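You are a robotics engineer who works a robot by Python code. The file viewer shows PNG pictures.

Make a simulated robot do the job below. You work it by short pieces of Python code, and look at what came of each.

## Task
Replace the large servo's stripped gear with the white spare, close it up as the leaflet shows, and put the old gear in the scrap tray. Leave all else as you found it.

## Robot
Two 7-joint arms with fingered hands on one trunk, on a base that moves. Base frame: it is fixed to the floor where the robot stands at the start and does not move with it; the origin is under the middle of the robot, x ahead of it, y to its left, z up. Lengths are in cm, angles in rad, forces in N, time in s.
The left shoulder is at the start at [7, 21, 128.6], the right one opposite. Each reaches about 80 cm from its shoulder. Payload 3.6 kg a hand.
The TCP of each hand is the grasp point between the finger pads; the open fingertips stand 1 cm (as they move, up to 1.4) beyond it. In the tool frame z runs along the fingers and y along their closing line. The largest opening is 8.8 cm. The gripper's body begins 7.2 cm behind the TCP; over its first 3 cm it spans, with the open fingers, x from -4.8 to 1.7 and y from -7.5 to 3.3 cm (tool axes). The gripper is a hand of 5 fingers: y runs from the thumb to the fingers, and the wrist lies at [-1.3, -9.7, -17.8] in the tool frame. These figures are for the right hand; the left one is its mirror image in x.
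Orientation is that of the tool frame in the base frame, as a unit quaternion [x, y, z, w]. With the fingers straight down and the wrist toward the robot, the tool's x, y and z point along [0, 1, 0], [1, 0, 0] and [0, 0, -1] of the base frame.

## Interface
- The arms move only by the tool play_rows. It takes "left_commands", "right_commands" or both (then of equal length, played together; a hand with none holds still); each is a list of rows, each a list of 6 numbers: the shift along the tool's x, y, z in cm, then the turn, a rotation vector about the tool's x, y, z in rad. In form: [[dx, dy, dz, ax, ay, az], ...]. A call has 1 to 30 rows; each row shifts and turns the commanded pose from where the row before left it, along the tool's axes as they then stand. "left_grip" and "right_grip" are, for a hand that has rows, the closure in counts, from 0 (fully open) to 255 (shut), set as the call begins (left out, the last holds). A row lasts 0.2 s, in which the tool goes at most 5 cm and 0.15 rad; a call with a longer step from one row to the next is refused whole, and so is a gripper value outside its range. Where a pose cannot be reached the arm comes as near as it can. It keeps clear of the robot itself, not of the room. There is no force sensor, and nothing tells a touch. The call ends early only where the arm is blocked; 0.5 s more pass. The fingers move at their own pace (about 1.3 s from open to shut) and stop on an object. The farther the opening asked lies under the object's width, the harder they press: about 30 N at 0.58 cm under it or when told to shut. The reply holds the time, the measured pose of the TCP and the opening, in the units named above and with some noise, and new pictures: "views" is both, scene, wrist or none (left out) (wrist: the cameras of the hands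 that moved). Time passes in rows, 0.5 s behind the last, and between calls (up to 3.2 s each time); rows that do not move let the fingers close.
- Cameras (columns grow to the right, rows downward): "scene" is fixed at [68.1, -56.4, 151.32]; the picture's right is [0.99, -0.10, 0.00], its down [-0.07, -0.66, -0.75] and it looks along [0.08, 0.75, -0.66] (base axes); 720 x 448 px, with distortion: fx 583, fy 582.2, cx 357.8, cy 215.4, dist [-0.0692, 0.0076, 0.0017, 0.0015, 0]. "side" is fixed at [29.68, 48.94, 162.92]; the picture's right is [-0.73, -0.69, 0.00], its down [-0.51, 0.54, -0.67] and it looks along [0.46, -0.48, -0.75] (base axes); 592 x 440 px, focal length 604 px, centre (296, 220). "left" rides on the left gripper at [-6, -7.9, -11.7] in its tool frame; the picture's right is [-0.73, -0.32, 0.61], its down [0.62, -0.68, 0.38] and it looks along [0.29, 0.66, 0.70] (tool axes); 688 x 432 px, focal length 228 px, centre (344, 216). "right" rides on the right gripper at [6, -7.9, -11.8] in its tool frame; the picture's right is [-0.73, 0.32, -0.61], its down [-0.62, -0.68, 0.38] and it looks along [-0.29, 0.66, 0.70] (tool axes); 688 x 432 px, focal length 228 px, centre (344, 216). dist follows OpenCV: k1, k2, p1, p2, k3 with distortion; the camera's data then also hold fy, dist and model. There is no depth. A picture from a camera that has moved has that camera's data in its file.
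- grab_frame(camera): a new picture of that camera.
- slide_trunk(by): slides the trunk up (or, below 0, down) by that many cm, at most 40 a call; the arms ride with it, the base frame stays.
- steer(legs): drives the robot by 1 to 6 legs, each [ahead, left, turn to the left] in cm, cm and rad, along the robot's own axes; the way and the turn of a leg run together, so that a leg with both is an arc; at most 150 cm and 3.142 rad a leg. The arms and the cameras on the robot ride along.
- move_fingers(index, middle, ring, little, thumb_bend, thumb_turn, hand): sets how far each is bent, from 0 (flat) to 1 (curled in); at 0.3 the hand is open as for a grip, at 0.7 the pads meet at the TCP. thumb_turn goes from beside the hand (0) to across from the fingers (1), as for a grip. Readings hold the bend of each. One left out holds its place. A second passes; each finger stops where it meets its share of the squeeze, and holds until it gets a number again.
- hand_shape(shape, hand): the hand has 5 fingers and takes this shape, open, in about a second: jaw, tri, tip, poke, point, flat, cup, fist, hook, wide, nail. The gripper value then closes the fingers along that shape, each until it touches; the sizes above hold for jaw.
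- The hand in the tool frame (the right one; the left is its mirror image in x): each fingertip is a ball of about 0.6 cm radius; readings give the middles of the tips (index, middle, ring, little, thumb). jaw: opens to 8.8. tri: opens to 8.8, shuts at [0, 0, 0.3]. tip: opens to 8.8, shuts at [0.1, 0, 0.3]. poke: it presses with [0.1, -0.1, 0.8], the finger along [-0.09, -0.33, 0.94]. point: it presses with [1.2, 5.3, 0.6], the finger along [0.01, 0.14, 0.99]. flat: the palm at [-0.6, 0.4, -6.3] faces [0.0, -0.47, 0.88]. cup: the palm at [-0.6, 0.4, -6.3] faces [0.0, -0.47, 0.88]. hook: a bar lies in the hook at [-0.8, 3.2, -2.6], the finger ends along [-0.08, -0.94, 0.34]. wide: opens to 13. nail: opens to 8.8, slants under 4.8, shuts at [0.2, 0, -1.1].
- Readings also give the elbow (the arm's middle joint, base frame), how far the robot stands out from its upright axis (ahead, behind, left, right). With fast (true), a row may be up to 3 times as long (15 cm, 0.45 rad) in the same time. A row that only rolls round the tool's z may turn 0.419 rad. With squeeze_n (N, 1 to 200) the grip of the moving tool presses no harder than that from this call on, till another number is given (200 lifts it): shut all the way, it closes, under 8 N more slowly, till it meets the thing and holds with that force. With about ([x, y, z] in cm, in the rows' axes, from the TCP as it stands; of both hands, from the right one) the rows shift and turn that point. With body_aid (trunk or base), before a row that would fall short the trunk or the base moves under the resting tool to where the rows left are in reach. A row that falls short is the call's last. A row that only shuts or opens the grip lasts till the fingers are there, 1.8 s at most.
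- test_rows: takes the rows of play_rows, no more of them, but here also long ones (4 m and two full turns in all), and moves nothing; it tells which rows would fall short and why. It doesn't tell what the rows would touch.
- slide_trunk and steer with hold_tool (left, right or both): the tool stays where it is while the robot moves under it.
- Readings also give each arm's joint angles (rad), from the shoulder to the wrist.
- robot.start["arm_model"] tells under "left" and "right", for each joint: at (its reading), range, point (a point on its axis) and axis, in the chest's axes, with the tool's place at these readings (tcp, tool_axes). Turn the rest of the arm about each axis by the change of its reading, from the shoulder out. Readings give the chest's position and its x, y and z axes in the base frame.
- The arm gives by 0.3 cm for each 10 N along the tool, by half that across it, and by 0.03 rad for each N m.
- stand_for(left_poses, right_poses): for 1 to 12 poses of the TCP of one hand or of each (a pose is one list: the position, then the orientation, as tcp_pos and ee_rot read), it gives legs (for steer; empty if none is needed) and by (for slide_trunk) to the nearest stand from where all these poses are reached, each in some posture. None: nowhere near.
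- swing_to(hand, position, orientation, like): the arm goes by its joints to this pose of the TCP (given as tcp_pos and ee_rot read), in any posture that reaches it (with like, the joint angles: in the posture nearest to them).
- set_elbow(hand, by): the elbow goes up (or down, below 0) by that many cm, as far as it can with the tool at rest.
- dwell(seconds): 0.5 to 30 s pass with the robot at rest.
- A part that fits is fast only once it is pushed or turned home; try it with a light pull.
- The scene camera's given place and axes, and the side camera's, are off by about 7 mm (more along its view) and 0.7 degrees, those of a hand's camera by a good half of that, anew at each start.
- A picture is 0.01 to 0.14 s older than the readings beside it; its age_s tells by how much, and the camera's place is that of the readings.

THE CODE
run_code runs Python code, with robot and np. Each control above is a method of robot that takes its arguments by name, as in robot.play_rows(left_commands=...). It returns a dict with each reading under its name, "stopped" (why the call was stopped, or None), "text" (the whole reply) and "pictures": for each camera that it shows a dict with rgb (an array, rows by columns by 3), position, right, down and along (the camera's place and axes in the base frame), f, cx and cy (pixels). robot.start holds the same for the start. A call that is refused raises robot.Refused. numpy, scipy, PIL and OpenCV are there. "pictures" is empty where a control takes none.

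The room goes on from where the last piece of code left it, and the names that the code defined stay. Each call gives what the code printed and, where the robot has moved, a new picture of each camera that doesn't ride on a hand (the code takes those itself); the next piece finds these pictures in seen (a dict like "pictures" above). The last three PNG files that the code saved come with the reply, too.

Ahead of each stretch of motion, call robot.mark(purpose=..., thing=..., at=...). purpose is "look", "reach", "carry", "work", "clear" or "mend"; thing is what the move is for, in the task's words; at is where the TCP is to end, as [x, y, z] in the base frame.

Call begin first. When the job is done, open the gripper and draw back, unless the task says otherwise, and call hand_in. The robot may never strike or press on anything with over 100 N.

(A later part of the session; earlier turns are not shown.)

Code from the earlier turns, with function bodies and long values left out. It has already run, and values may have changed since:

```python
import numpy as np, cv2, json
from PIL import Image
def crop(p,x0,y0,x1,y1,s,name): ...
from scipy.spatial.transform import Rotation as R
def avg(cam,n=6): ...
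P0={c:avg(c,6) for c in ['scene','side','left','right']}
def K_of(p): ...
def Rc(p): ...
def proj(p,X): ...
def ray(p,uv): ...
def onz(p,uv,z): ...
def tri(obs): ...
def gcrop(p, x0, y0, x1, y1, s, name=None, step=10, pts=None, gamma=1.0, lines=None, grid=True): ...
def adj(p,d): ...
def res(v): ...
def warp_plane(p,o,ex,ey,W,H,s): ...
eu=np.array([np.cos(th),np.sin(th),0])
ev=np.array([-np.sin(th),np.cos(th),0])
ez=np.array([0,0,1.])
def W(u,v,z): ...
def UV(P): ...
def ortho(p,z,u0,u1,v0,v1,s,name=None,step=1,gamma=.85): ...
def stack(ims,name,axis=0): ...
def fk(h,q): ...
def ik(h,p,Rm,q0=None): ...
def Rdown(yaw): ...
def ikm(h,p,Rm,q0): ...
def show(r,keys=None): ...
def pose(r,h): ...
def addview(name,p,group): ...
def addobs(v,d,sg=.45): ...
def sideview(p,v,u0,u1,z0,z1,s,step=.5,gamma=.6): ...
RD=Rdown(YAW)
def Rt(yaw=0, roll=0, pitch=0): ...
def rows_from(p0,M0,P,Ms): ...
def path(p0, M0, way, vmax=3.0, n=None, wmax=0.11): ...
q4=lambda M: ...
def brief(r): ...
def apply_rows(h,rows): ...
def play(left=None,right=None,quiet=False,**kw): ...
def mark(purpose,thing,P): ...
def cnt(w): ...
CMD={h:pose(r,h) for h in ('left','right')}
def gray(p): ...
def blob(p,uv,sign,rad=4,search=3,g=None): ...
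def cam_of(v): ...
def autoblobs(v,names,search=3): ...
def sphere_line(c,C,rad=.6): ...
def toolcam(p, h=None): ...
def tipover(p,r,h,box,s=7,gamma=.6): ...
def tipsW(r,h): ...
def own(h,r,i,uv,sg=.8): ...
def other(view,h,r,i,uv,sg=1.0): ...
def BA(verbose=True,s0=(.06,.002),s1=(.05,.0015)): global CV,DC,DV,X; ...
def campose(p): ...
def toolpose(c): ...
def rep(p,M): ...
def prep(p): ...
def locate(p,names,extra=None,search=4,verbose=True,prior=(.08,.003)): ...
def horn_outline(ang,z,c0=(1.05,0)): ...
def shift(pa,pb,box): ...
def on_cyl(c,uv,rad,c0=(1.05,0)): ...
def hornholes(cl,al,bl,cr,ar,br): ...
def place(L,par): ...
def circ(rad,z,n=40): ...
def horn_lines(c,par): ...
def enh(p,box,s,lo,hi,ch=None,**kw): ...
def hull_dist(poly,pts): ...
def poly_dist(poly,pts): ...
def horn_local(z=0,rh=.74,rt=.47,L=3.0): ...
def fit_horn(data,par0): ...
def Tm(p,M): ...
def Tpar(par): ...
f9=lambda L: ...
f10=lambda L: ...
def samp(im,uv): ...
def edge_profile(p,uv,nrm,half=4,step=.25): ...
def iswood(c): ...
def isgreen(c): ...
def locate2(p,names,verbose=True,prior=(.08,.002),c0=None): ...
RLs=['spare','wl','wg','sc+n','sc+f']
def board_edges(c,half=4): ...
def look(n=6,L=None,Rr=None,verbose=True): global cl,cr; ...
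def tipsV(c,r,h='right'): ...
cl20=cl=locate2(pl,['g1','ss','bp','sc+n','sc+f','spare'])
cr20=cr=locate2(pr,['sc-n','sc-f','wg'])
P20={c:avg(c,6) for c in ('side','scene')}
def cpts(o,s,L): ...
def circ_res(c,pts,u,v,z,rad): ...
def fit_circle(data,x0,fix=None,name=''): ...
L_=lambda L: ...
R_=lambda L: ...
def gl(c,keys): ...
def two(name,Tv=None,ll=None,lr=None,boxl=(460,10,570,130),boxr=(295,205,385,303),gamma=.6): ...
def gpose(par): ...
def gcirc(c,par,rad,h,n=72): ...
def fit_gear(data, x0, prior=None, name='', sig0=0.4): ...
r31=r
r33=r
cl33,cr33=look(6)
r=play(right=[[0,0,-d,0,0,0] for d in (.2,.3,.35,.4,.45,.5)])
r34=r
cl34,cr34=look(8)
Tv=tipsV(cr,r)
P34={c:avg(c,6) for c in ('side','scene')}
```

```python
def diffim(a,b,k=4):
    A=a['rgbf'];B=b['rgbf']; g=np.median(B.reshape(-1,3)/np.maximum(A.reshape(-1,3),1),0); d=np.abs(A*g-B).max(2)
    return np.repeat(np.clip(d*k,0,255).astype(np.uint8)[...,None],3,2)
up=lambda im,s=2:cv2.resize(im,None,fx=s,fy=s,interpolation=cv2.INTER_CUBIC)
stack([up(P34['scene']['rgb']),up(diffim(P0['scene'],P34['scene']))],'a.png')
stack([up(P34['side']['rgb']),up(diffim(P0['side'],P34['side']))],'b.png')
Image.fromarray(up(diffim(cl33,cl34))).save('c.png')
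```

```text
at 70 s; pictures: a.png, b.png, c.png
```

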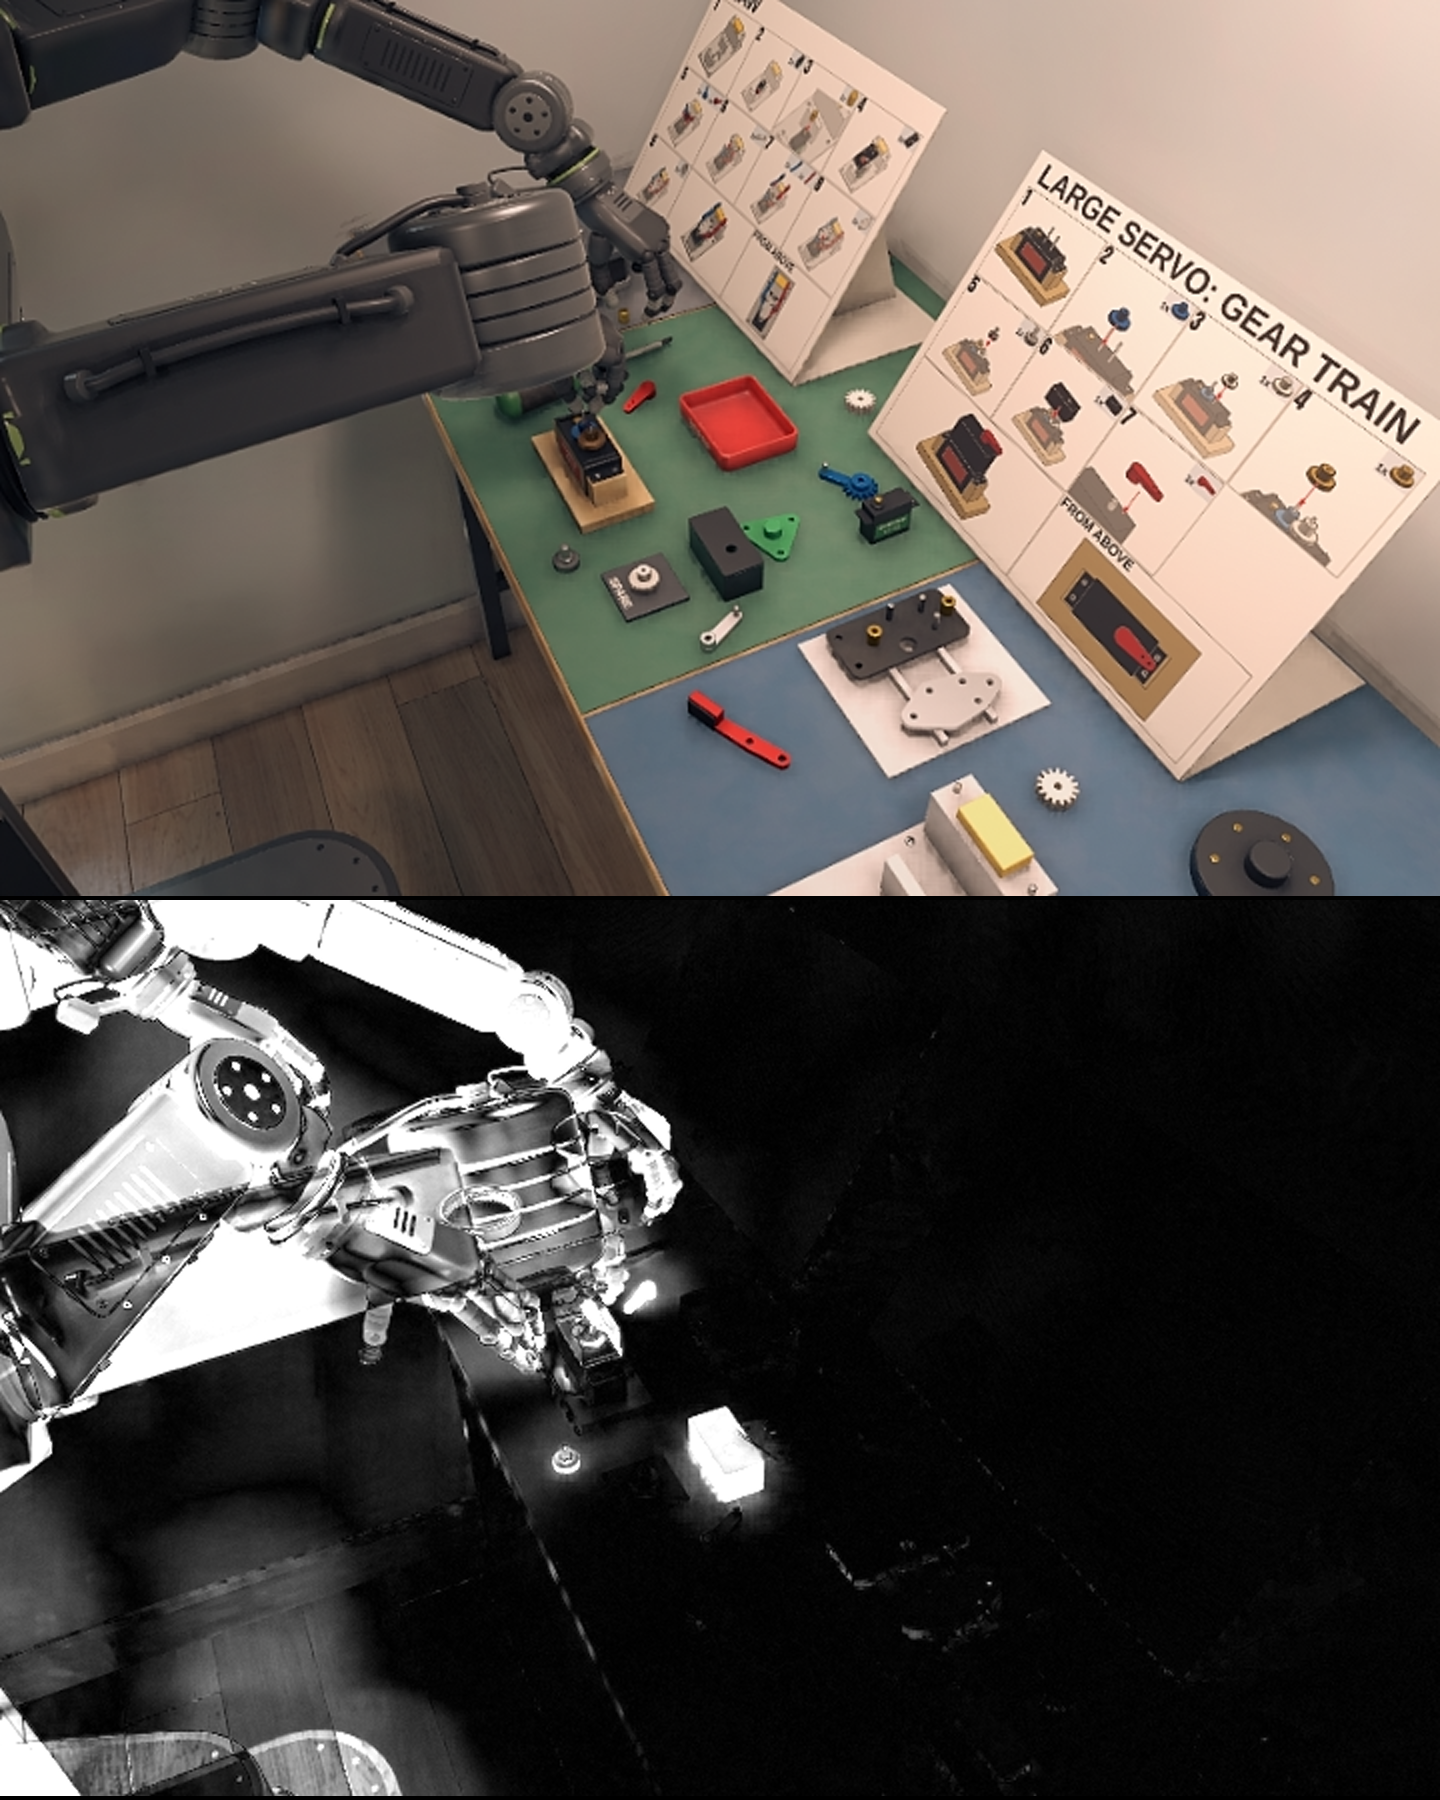

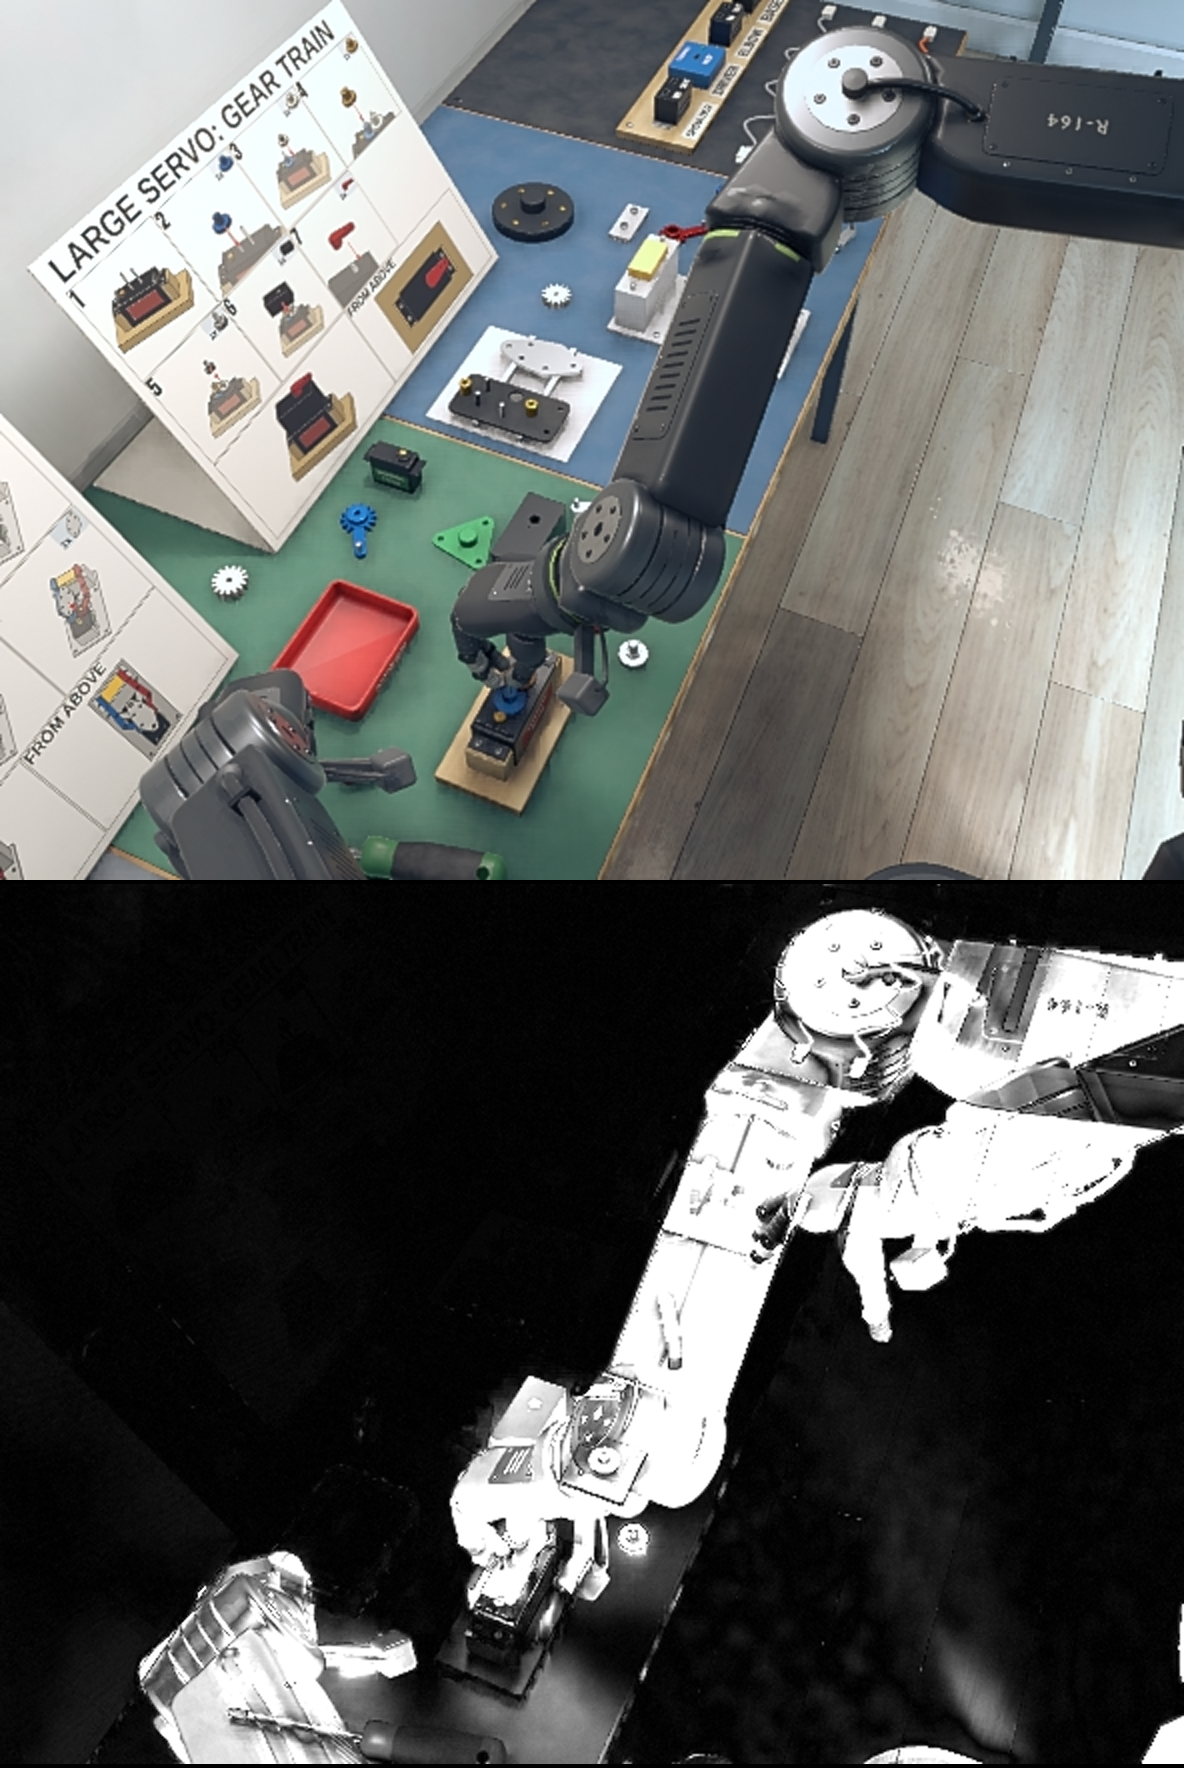

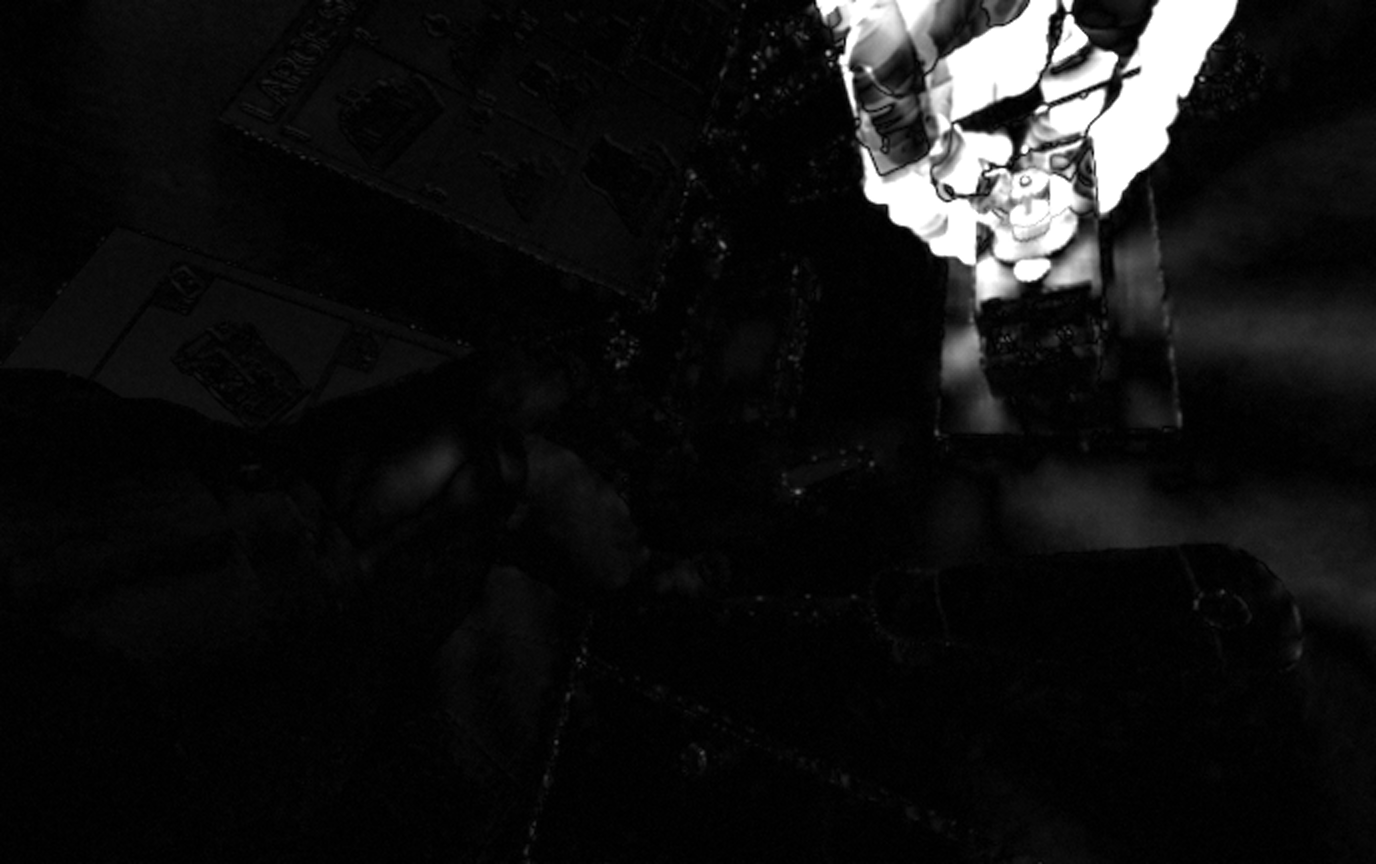

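```python
stack([gcrop(P34['side'],300,400,500,440,7,gamma=.6),gcrop(P20['side'],300,400,500,440,7,gamma=.6),gcrop(P0['side'],300,400,500,440,7,gamma=.6)],'a.png')
print(UV(onz(CV['side0'],(352,438),0.5)))
stack([gcrop(cr34,0,0,260,180,3,gamma=.7),gcrop(cr33,0,0,260,180,3,gamma=.7)],'b.png',1)
stack([gcrop(cr34,0,300,260,432,3,gamma=.5),gcrop(cr33,0,300,260,432,3,gamma=.5),gcrop(cl34,400,0,600,100,4,gamma=.5)],'c.png')
print(r34['right_fingertips'],r33['right_fingertips'],r31['right_fingertips'])
```

```text
[ 26.63434309 -11.29051864   0.5       ]
[[0.73, 0.69, 0.36], [-0.64, 0.75, 0.45], [-2.05, -0.55, -4.76], [-3.11, -0.67, -5.3], [-0.04, -0.85, 0.23]] [[0.8, 1.24, 0.35], [-0.73, 1.27, 0.39], [-2.08, -0.6, -4.85], [-3.07, -0.65, -5.39], [-0.05, -1.71, 0.39]] [[0.7, 0.84, 0.26], [-0.66, 0.87, 0.26], [-2.16, -0.61, -4.82], [-3.06, -0.75, -5.32], [0.01, -0.63, 0.14]]
at 70 s; pictures: a.png, b.png, c.png
```

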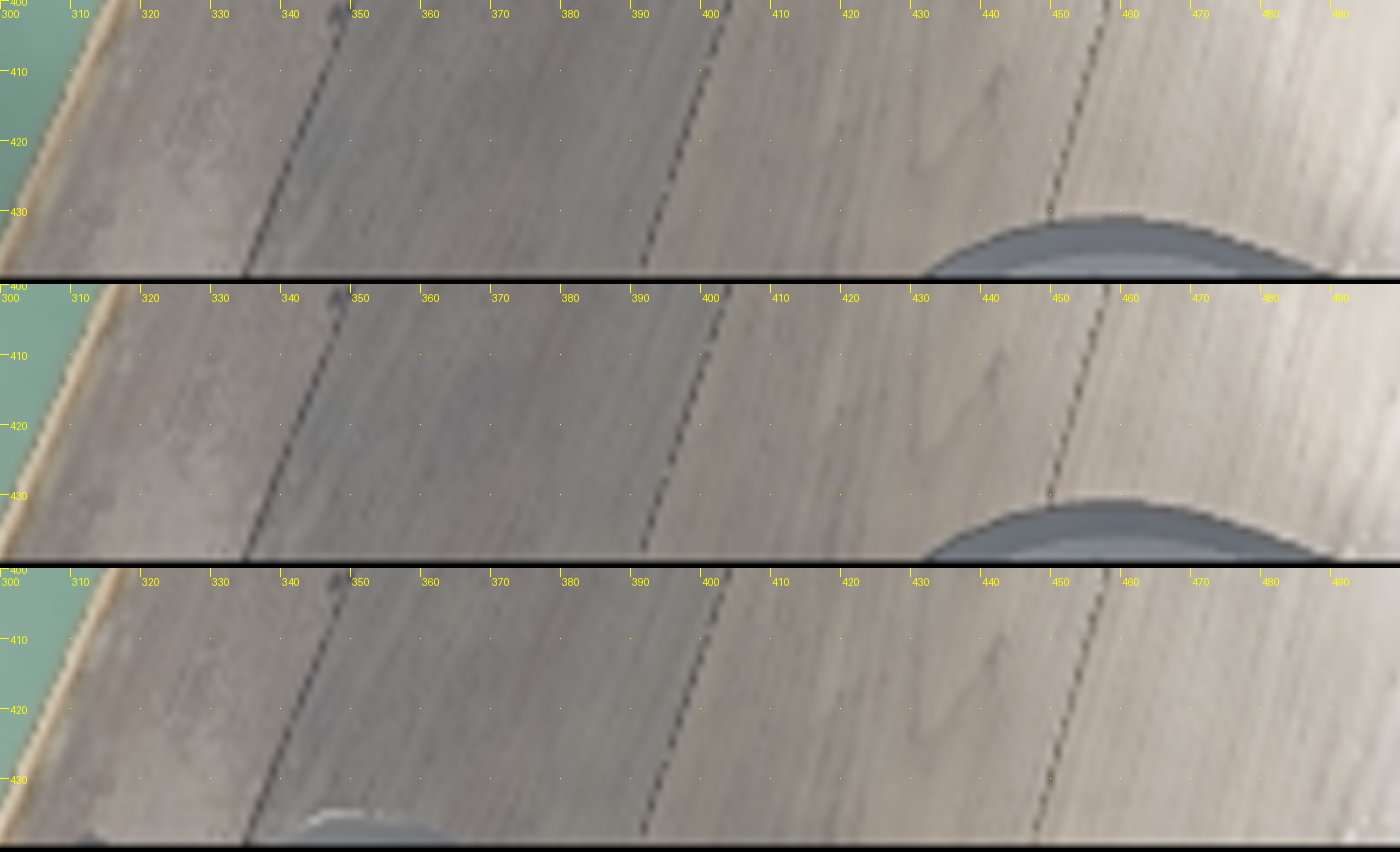

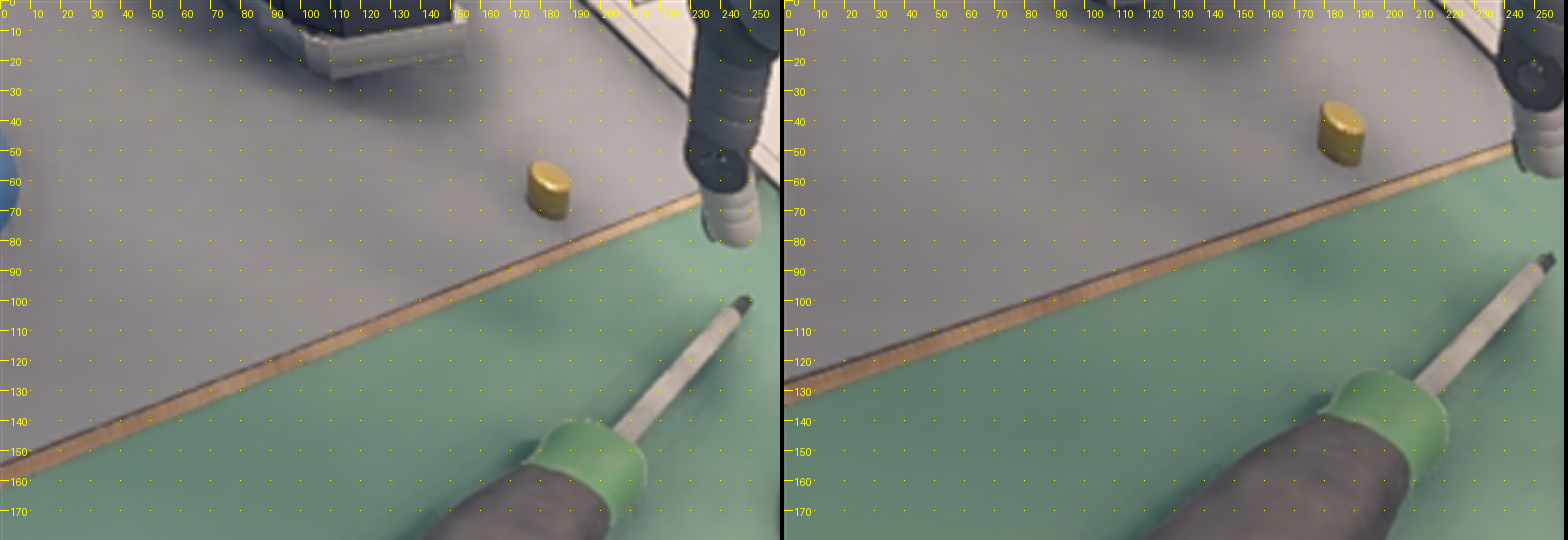

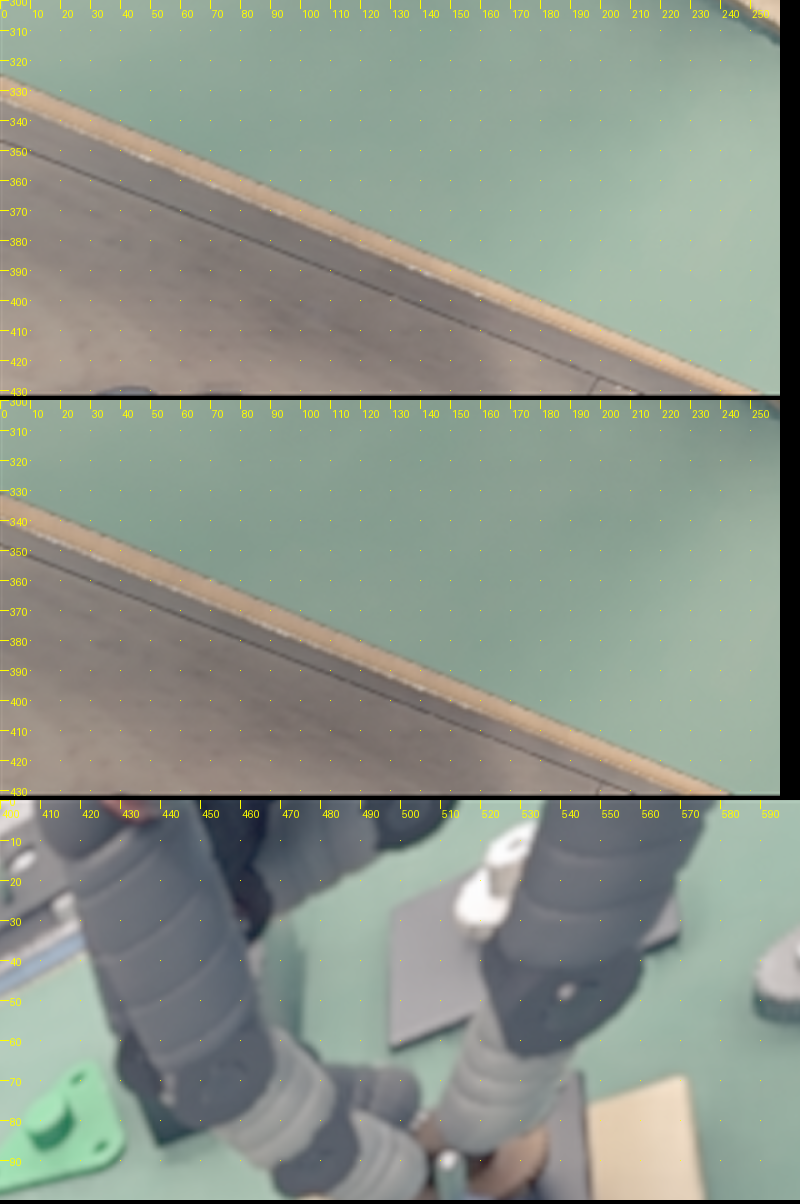

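```python
def camview(h,P,M):
    t=toolcam(dict(cam=h,f=228.5),h); q=dict(t); q['position']=P+M@t['position']; q['right'],q['down'],q['along']=Rc(t)@M.T; return q
for P,M,nm in [(W(8,-20,98),Rt(),'a'),(W(5,-18,100),Rt(yaw=.3),'b'),(W(10,-16,102),Rt(yaw=.0,roll=-.3),'c'),(W(10,-16,102),Rt(yaw=.5,roll=0),'d')]:
    rows=path(*CMD['right'],[(W(0,-2,93),RD),(P,M)]); t=robot.test_rows(right_commands=rows)
    c=camview('right',P,M)
    print(nm,t['text'].split('\n')[0][:150],[UV(onz(c,uv,0))[:2].round(0).tolist() for uv in [(0,432),(150,432),(300,432),(450,432),(0,300),(0,200)]])
```

```text
a every row is in reach [[-10.0, -55.0], [21.0, -47.0], [72.0, -34.0], [175.0, -6.0], [-34.0, -34.0], [-57.0, -14.0]]
b every row is in reach [[-2.0, -58.0], [26.0, -40.0], [71.0, -12.0], [163.0, 46.0], [-32.0, -44.0], [-60.0, -31.0]]
c every row is in reach [[23.0, -52.0], [57.0, -45.0], [132.0, -31.0], [410.0, 22.0], [-1.0, -30.0], [-21.0, -11.0]]
d right hand would fall short: row 11 (row 11: joint 4 at its end (1 is at the shoulder); short by 0.6 cm and 0.017 rad; the last pose is in reach with  [[11.0, -57.0], [35.0, -34.0], [75.0, 4.0], [155.0, 80.0], [-21.0, -49.0], [-52.0, -42.0]]
at 70 s; pictures: scene, side
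```

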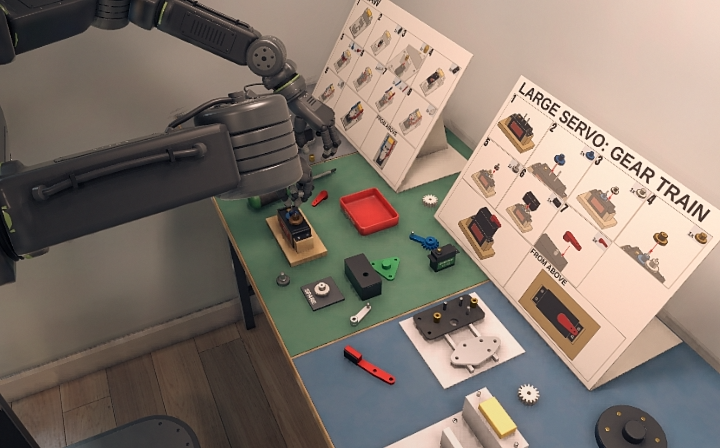

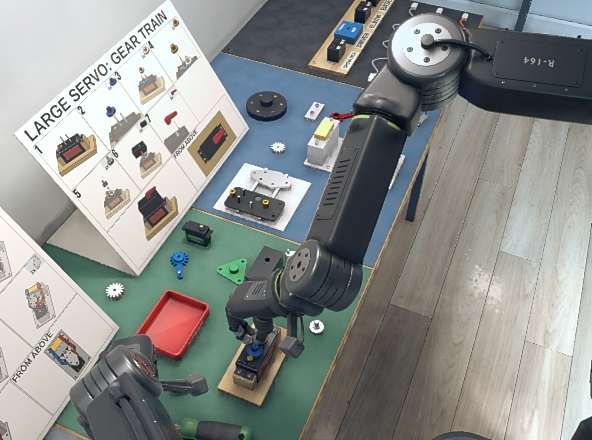

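```python
tg=W(6,-7,97)
mark('mend',"brass gear (search)",tg)
r=play(right=path(*CMD['right'],[(W(.5,-1,92),RD),(tg,Rt(yaw=.12))],n=7)); r35=r
P35={c:avg(c,5) for c in ('side','scene','left','right')}
gcrop(P35['right'],0,0,688,432,2,'a.png',step=50,gamma=.6); gcrop(P35['left'],0,0,688,432,2,'b.png',step=50,gamma=.7)
stack([gcrop(P35['side'],200,200,370,360,4.5,gamma=.6),gcrop(P35['scene'],150,90,330,250,4.5,gamma=.6)],'c.png',1)
```

```text
t 72.3 trunk [20.06, -4.04, 121.56]
left uvz [-12.41   9.49  88.37] err [ 0.12  0.   -0.13] rot err [-0.001 -0.003  0.002] w 2.99 tips [[-0.73, 2.03, 0.4], [0.73, 2.01, 0.3], [-0.01, -2.23, 0.18]] q [ 1.46  0.78 -1.9   1.35  1.92 -0.56 -0.52]
right uvz [ 5.87 -6.71 96.96] err [-0.13  0.29 -0.04] rot err [0.004 0.007 0.005] w 0.16 tips [[0.73, 0.69, 0.36], [-0.75, 0.58, 0.3], [-0.02, -0.85, 0.26]] q [ 1.85  0.26 -2.06  2.12 -2.23  1.24 -1.19]
at 72 s; pictures: scene, side, a.png, b.png, c.png
```

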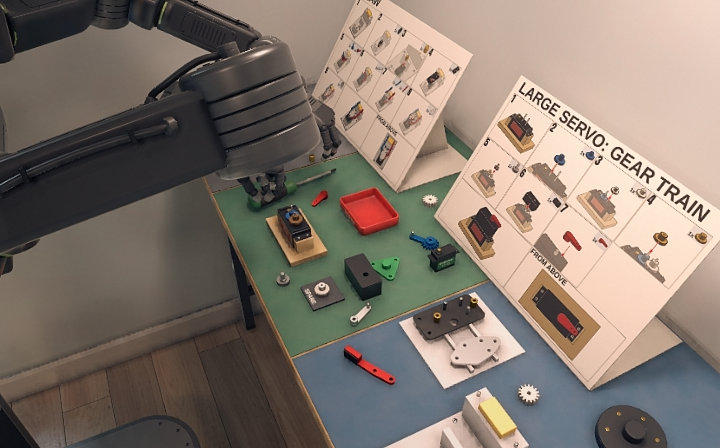

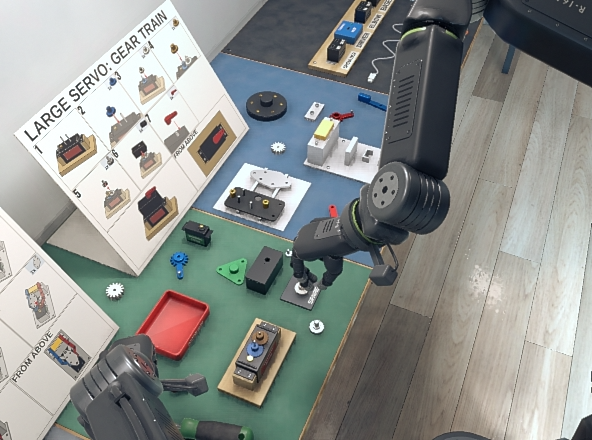

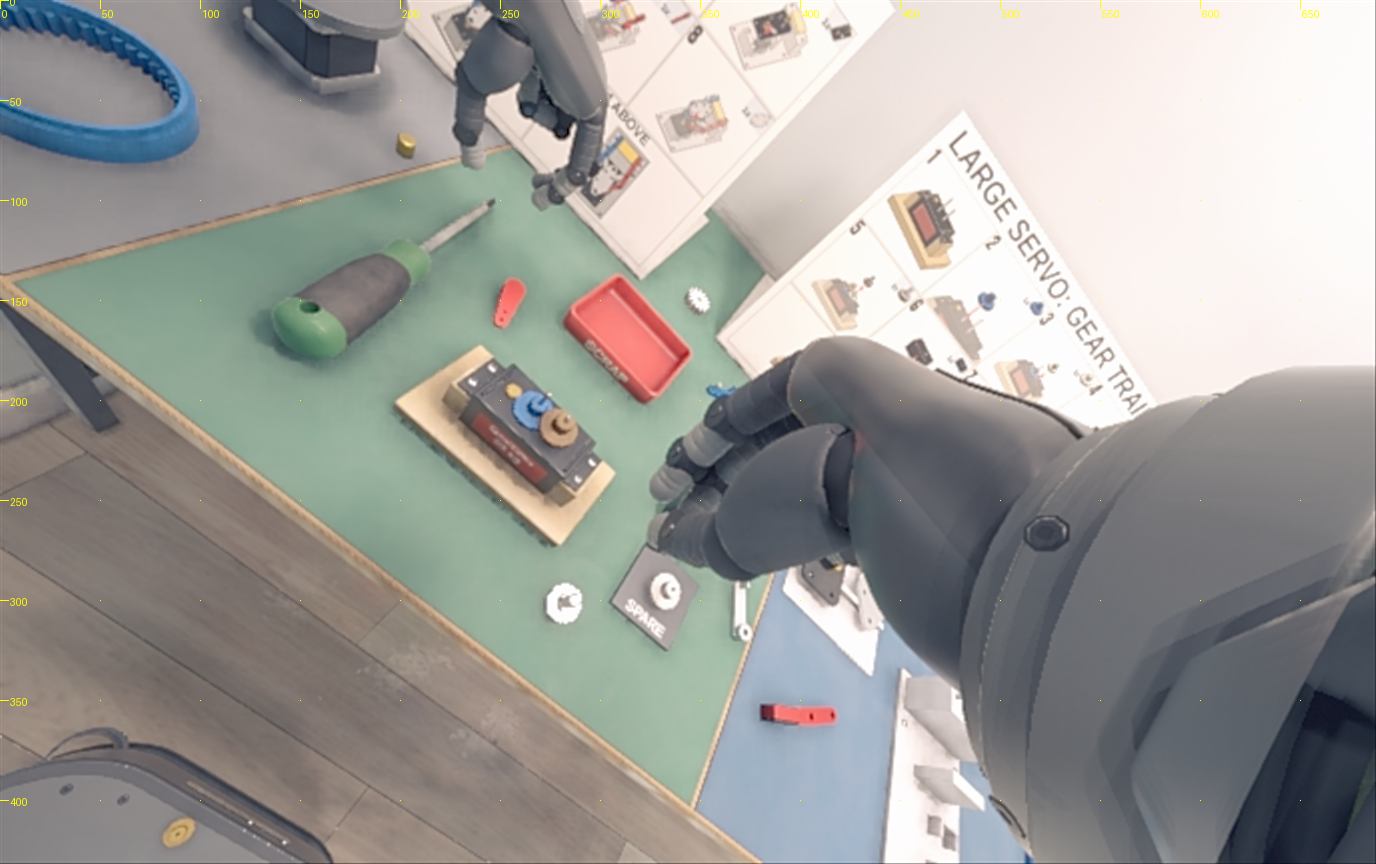

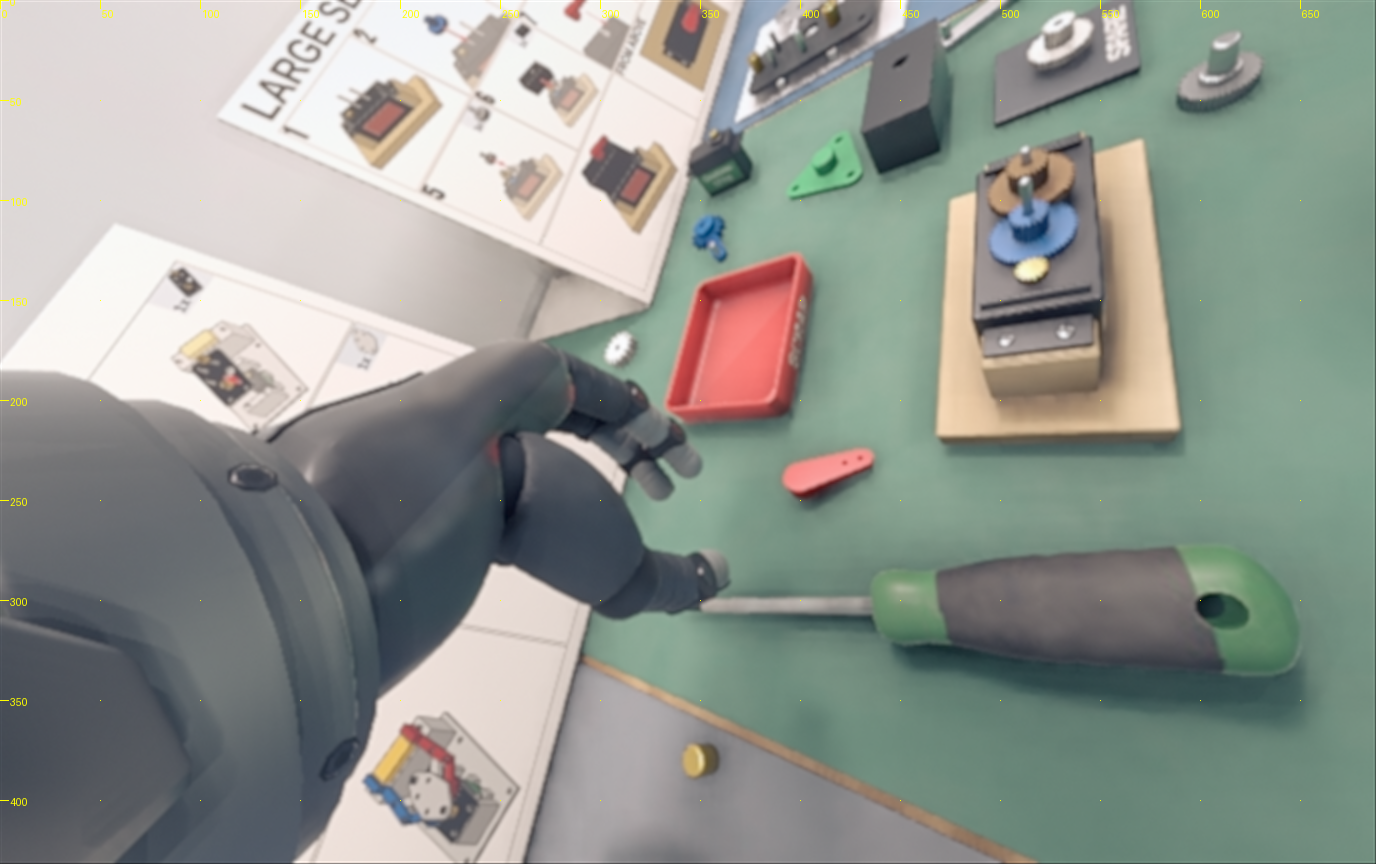

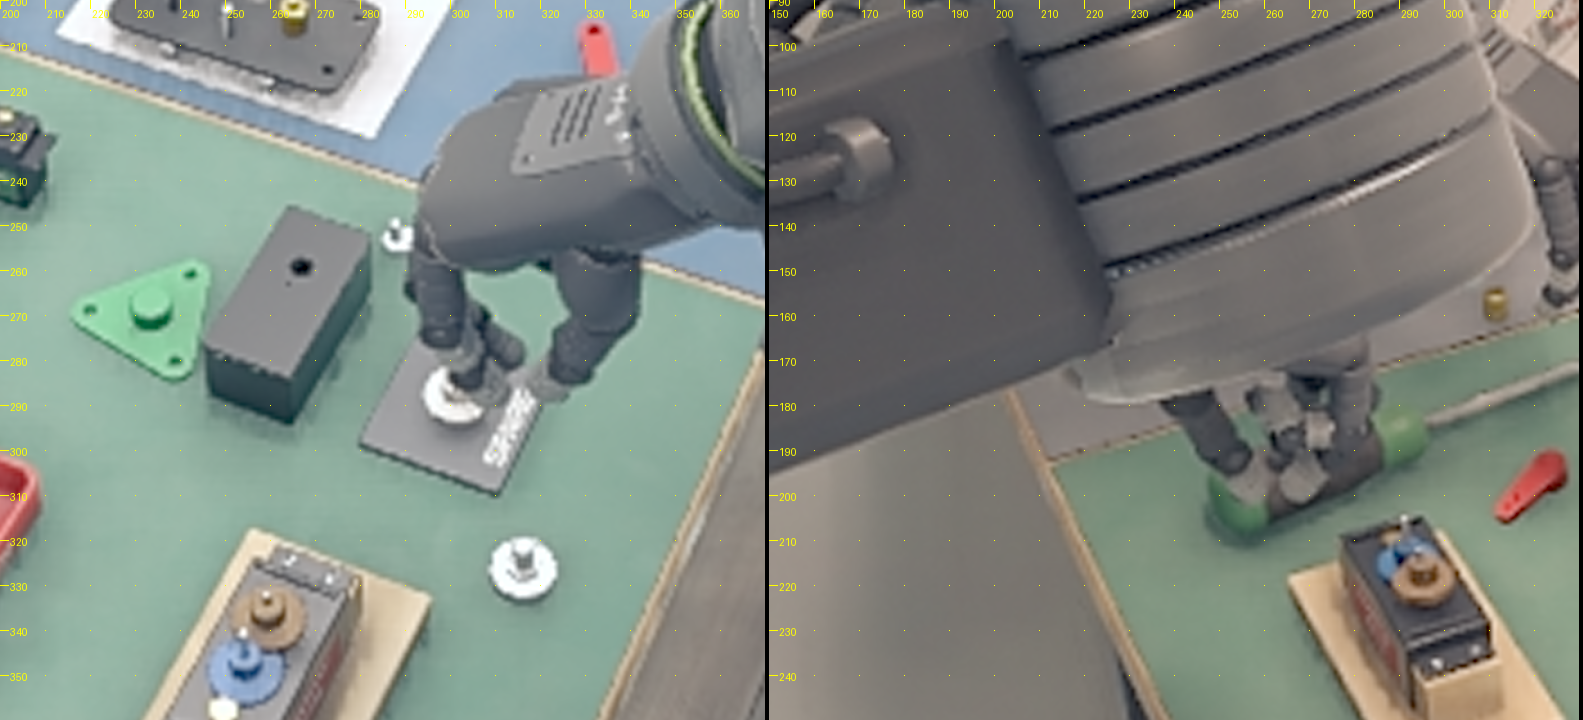

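```python
pr=avg('right',12); cr35=locate2(pr,['spare','wl','wg','sc+n','sc+f','sc-n','sc-f'])
stack([gcrop(cr35,0,350,180,432,6,gamma=.8),gcrop(cr35,72,402,108,430,24,gamma=1,step=5)],'a.png')
rb=np.array([*r['robot x, y, heading'][:2],0]); hd=r['robot x, y, heading'][2]; Rb=R.from_euler('z',hd).as_matrix()
for z in (15,20,25,30,35): 
    P=onz(cr35,(89.3,416),z); print(z,UV(P).round(1),(Rb.T@(P-rb)).round(1),'px per cm',np.linalg.norm(proj(cr35,P+eu)-proj(cr35,P)).round(2),np.linalg.norm(proj(cr35,P+ev)-proj(cr35,P)).round(2))
gcrop(P35['scene'],0,400,240,448,6,'b.png',gamma=.6)
```

```text
loc right d [ 0.04  -0.009  0.013 -0.001 -0.     0.   ] edges 76 rms 0.36 {'wl': [-0.1, -0.1], 'sc+n': [-0.3, -0.1], 'sc+f': [-0.3, -0.0], 'sc-n': [0.3, 0.0], 'sc-f': [0.4, 0.2]}
   tool uvz [ 5.914 -6.678 96.956] rot [ 0.0035  0.0044 -0.1181]
15 [  4.2 -32.7  15. ] [17.9  4.  15. ] px per cm 4.33 6.85
20 [  4.  -31.7  20. ] [18.8  4.1 20. ] px per cm 4.57 7.23
25 [  3.8 -30.8  25. ] [19.7  4.3 25. ] px per cm 4.84 7.65
30 [  3.6 -29.9  30. ] [20.6  4.5 30. ] px per cm 5.15 8.13
35 [  3.5 -29.   35. ] [21.5  4.6 35. ] px per cm 5.49 8.67
at 72 s; pictures: a.png, b.png
```

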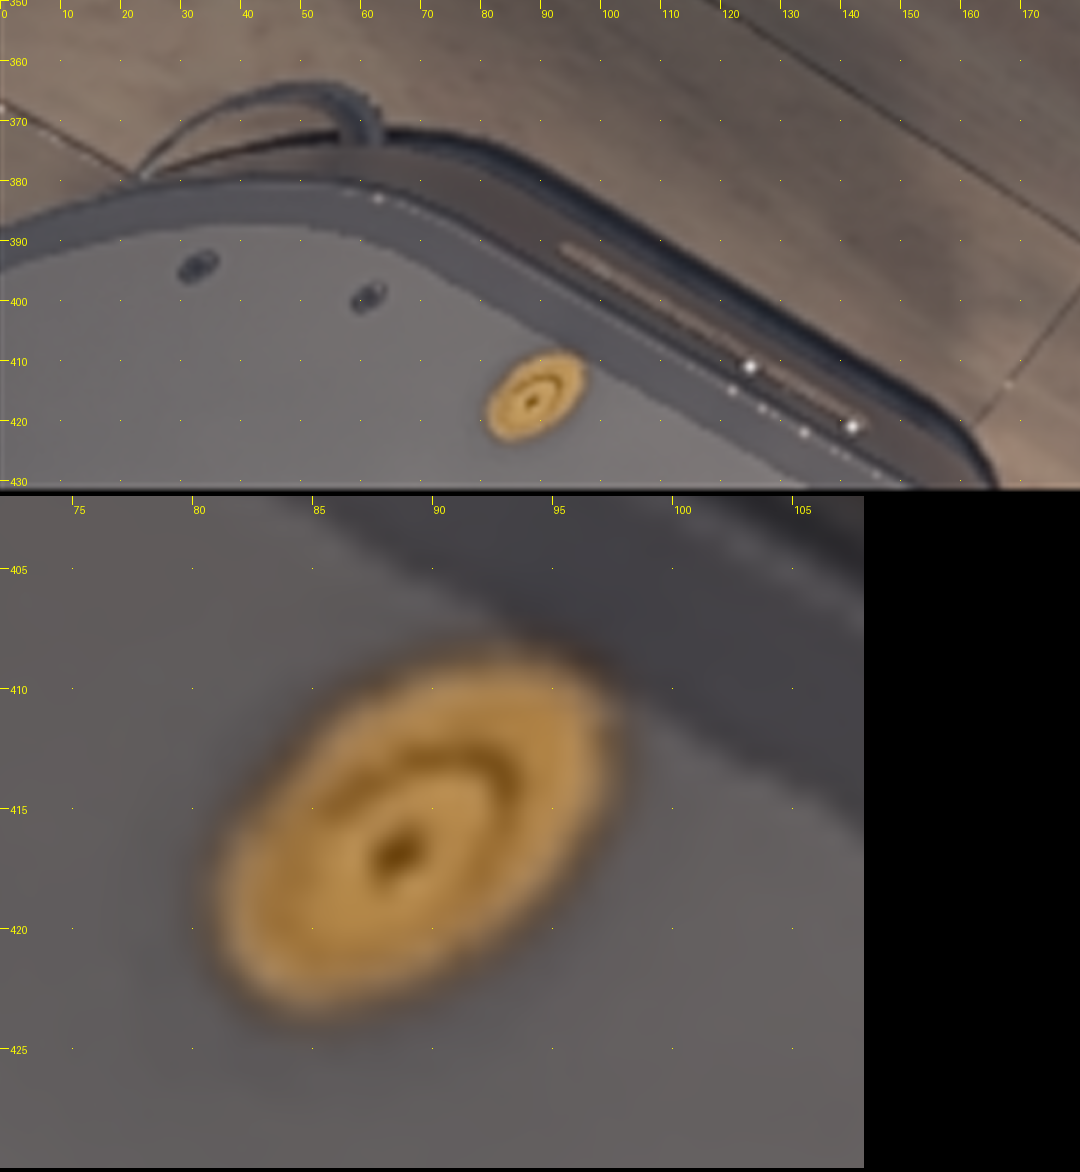

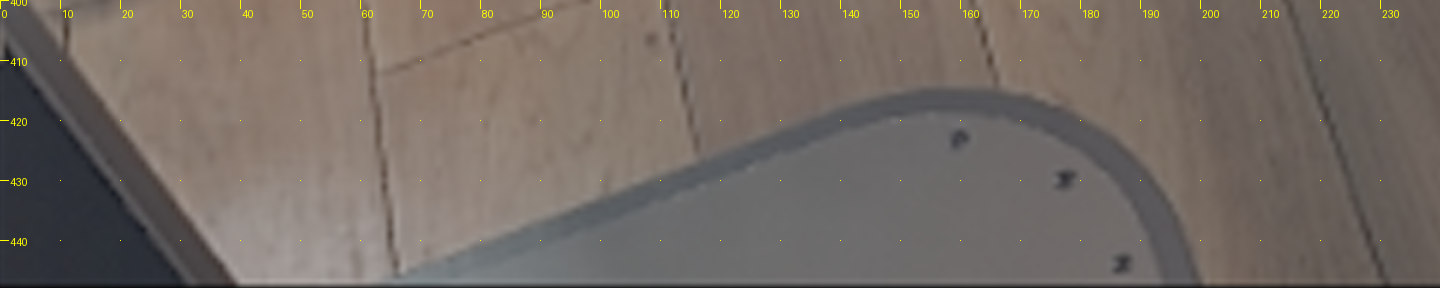

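```python
print(r35['text'])
PA={c:avg(c,4) for c in ['scene','side','left','right']}
stack([PA['scene']['rgb'],PA['side']['rgb']],'a.png')
stack([PA['left']['rgb'],PA['right']['rgb']],'b.png')
```

```text
(p, x0, y0, x1, y1, s, name=None, step=10, pts=None, gamma=1.0, lines=None, grid=True)
time: 72.3
left_tcp_pos: [69.42, 35.16, 88.37]
left_ee_rot: [0.867, 0.499, -0.001, 0.001]
left_grip_width: 2.99
left_shape: tri
left_bend: [0.57, 0.57, 0.95, 0.96, 0.55, 1.0]
left_fingertips: [[-0.73, 2.03, 0.4], [0.73, 2.01, 0.3], [2.05, -0.49, -4.7], [2.98, -0.7, -5.23], [-0.01, -2.23, 0.18]]
left_joint angles: [1.464, 0.775, -1.904, 1.347, 1.92, -0.555, -0.522]
left_elbow: [34.88, 44.23, 117.67]
right_tcp_pos: [60.37, 12.48, 96.96]
right_ee_rot: [0.527, 0.85, 0.0, -0.004]
right_grip_width: 0.16
right_shape: tri
right_bend: [0.69, 0.69, 0.95, 0.96, 0.69, 1.0]
right_fingertips: [[0.73, 0.69, 0.36], [-0.75, 0.58, 0.3], [-2.11, -0.67, -4.68], [-3.0, -0.74, -5.17], [-0.02, -0.85, 0.26]]
right_joint angles: [1.848, 0.262, -2.061, 2.115, -2.232, 1.236, -1.189]
right_elbow: [63.26, -16.62, 128.53]
right joints allow a turn about the tool's z of: [1.745, -1.047]
trunk travel left (down, up): [-74.9, 19.1]
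robot x, y, heading: [19.97, -4.56, 0.351]
stands out: [65.3, 26.7, 47.9, 33.4]
chest position: [20.06, -4.04, 121.56]
chest axes: [[0.9398, 0.3417, -0.0033], [-0.3417, 0.9398, -0.0009], [0.0028, 0.0019, 1.0]]
at 72 s; pictures: a.png, b.png
```

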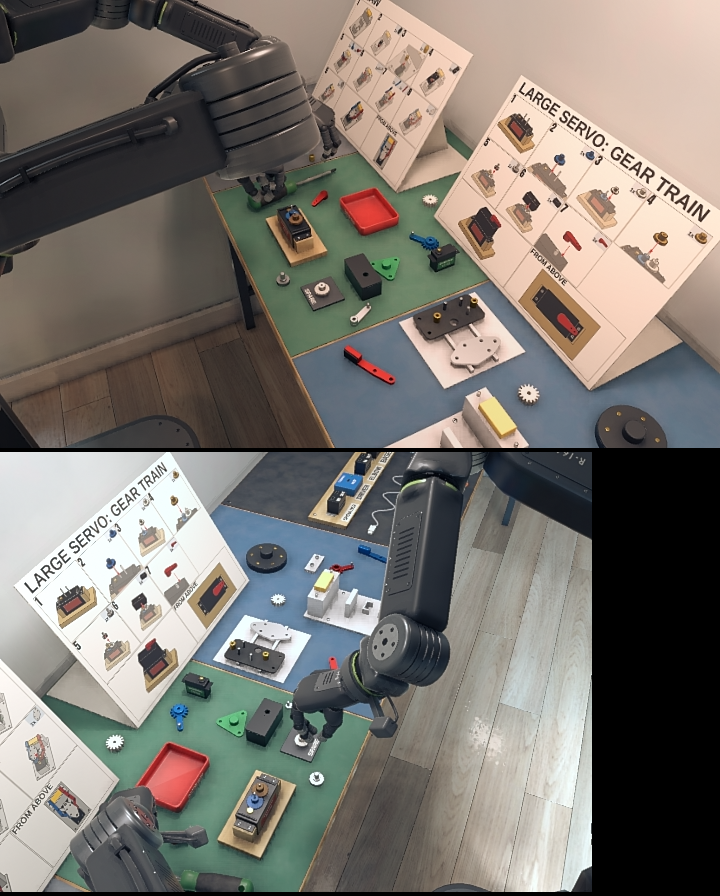

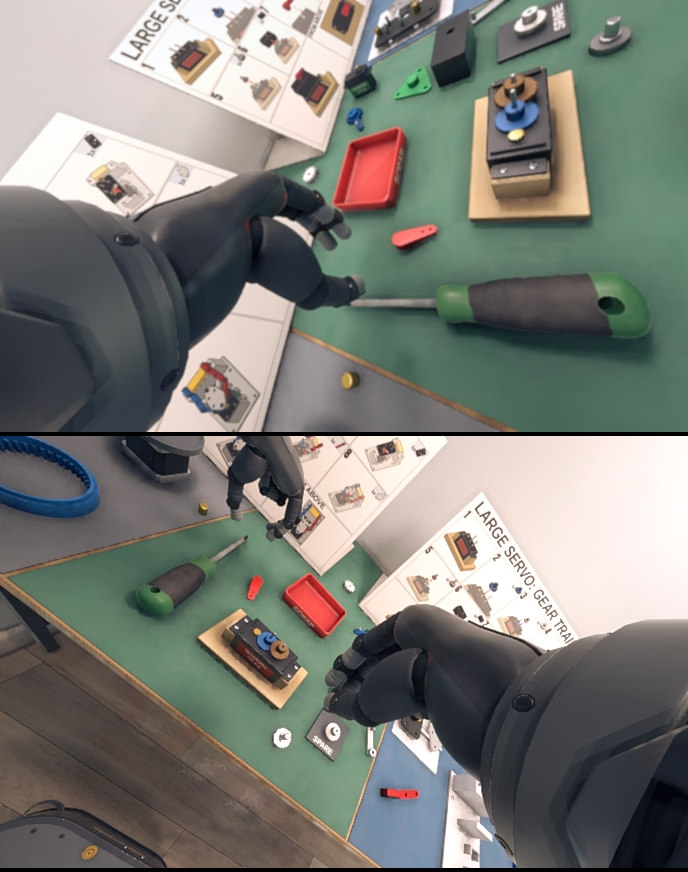

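```python
pr=avg('right',12); ps=avg('scene',12); pd=avg('side',12)
crb=locate2(pr,RLs)
a=gcrop(crb,0,350,190,432,6,gamma=.6)
b=gcrop(dict(ps),40,390,230,448,6,gamma=.5)
stack([a,b],'a.png')
gcrop(crb,70,398,110,432,24,'b.png',gamma=.8,step=5)
gcrop(pd,380,400,592,440,5,'c.png',gamma=.5)
```

```text
loc right d [ 0.032 -0.013  0.016 -0.001 -0.     0.   ] edges 76 rms 0.36 {'wl': [-0.1, -0.1], 'sc+n': [-0.3, -0.1], 'sc+f': [-0.3, -0.0]}
   tool uvz [ 5.908 -6.677 96.951] rot [ 0.0035  0.0042 -0.1181]
at 72 s; pictures: a.png, b.png, c.png
```

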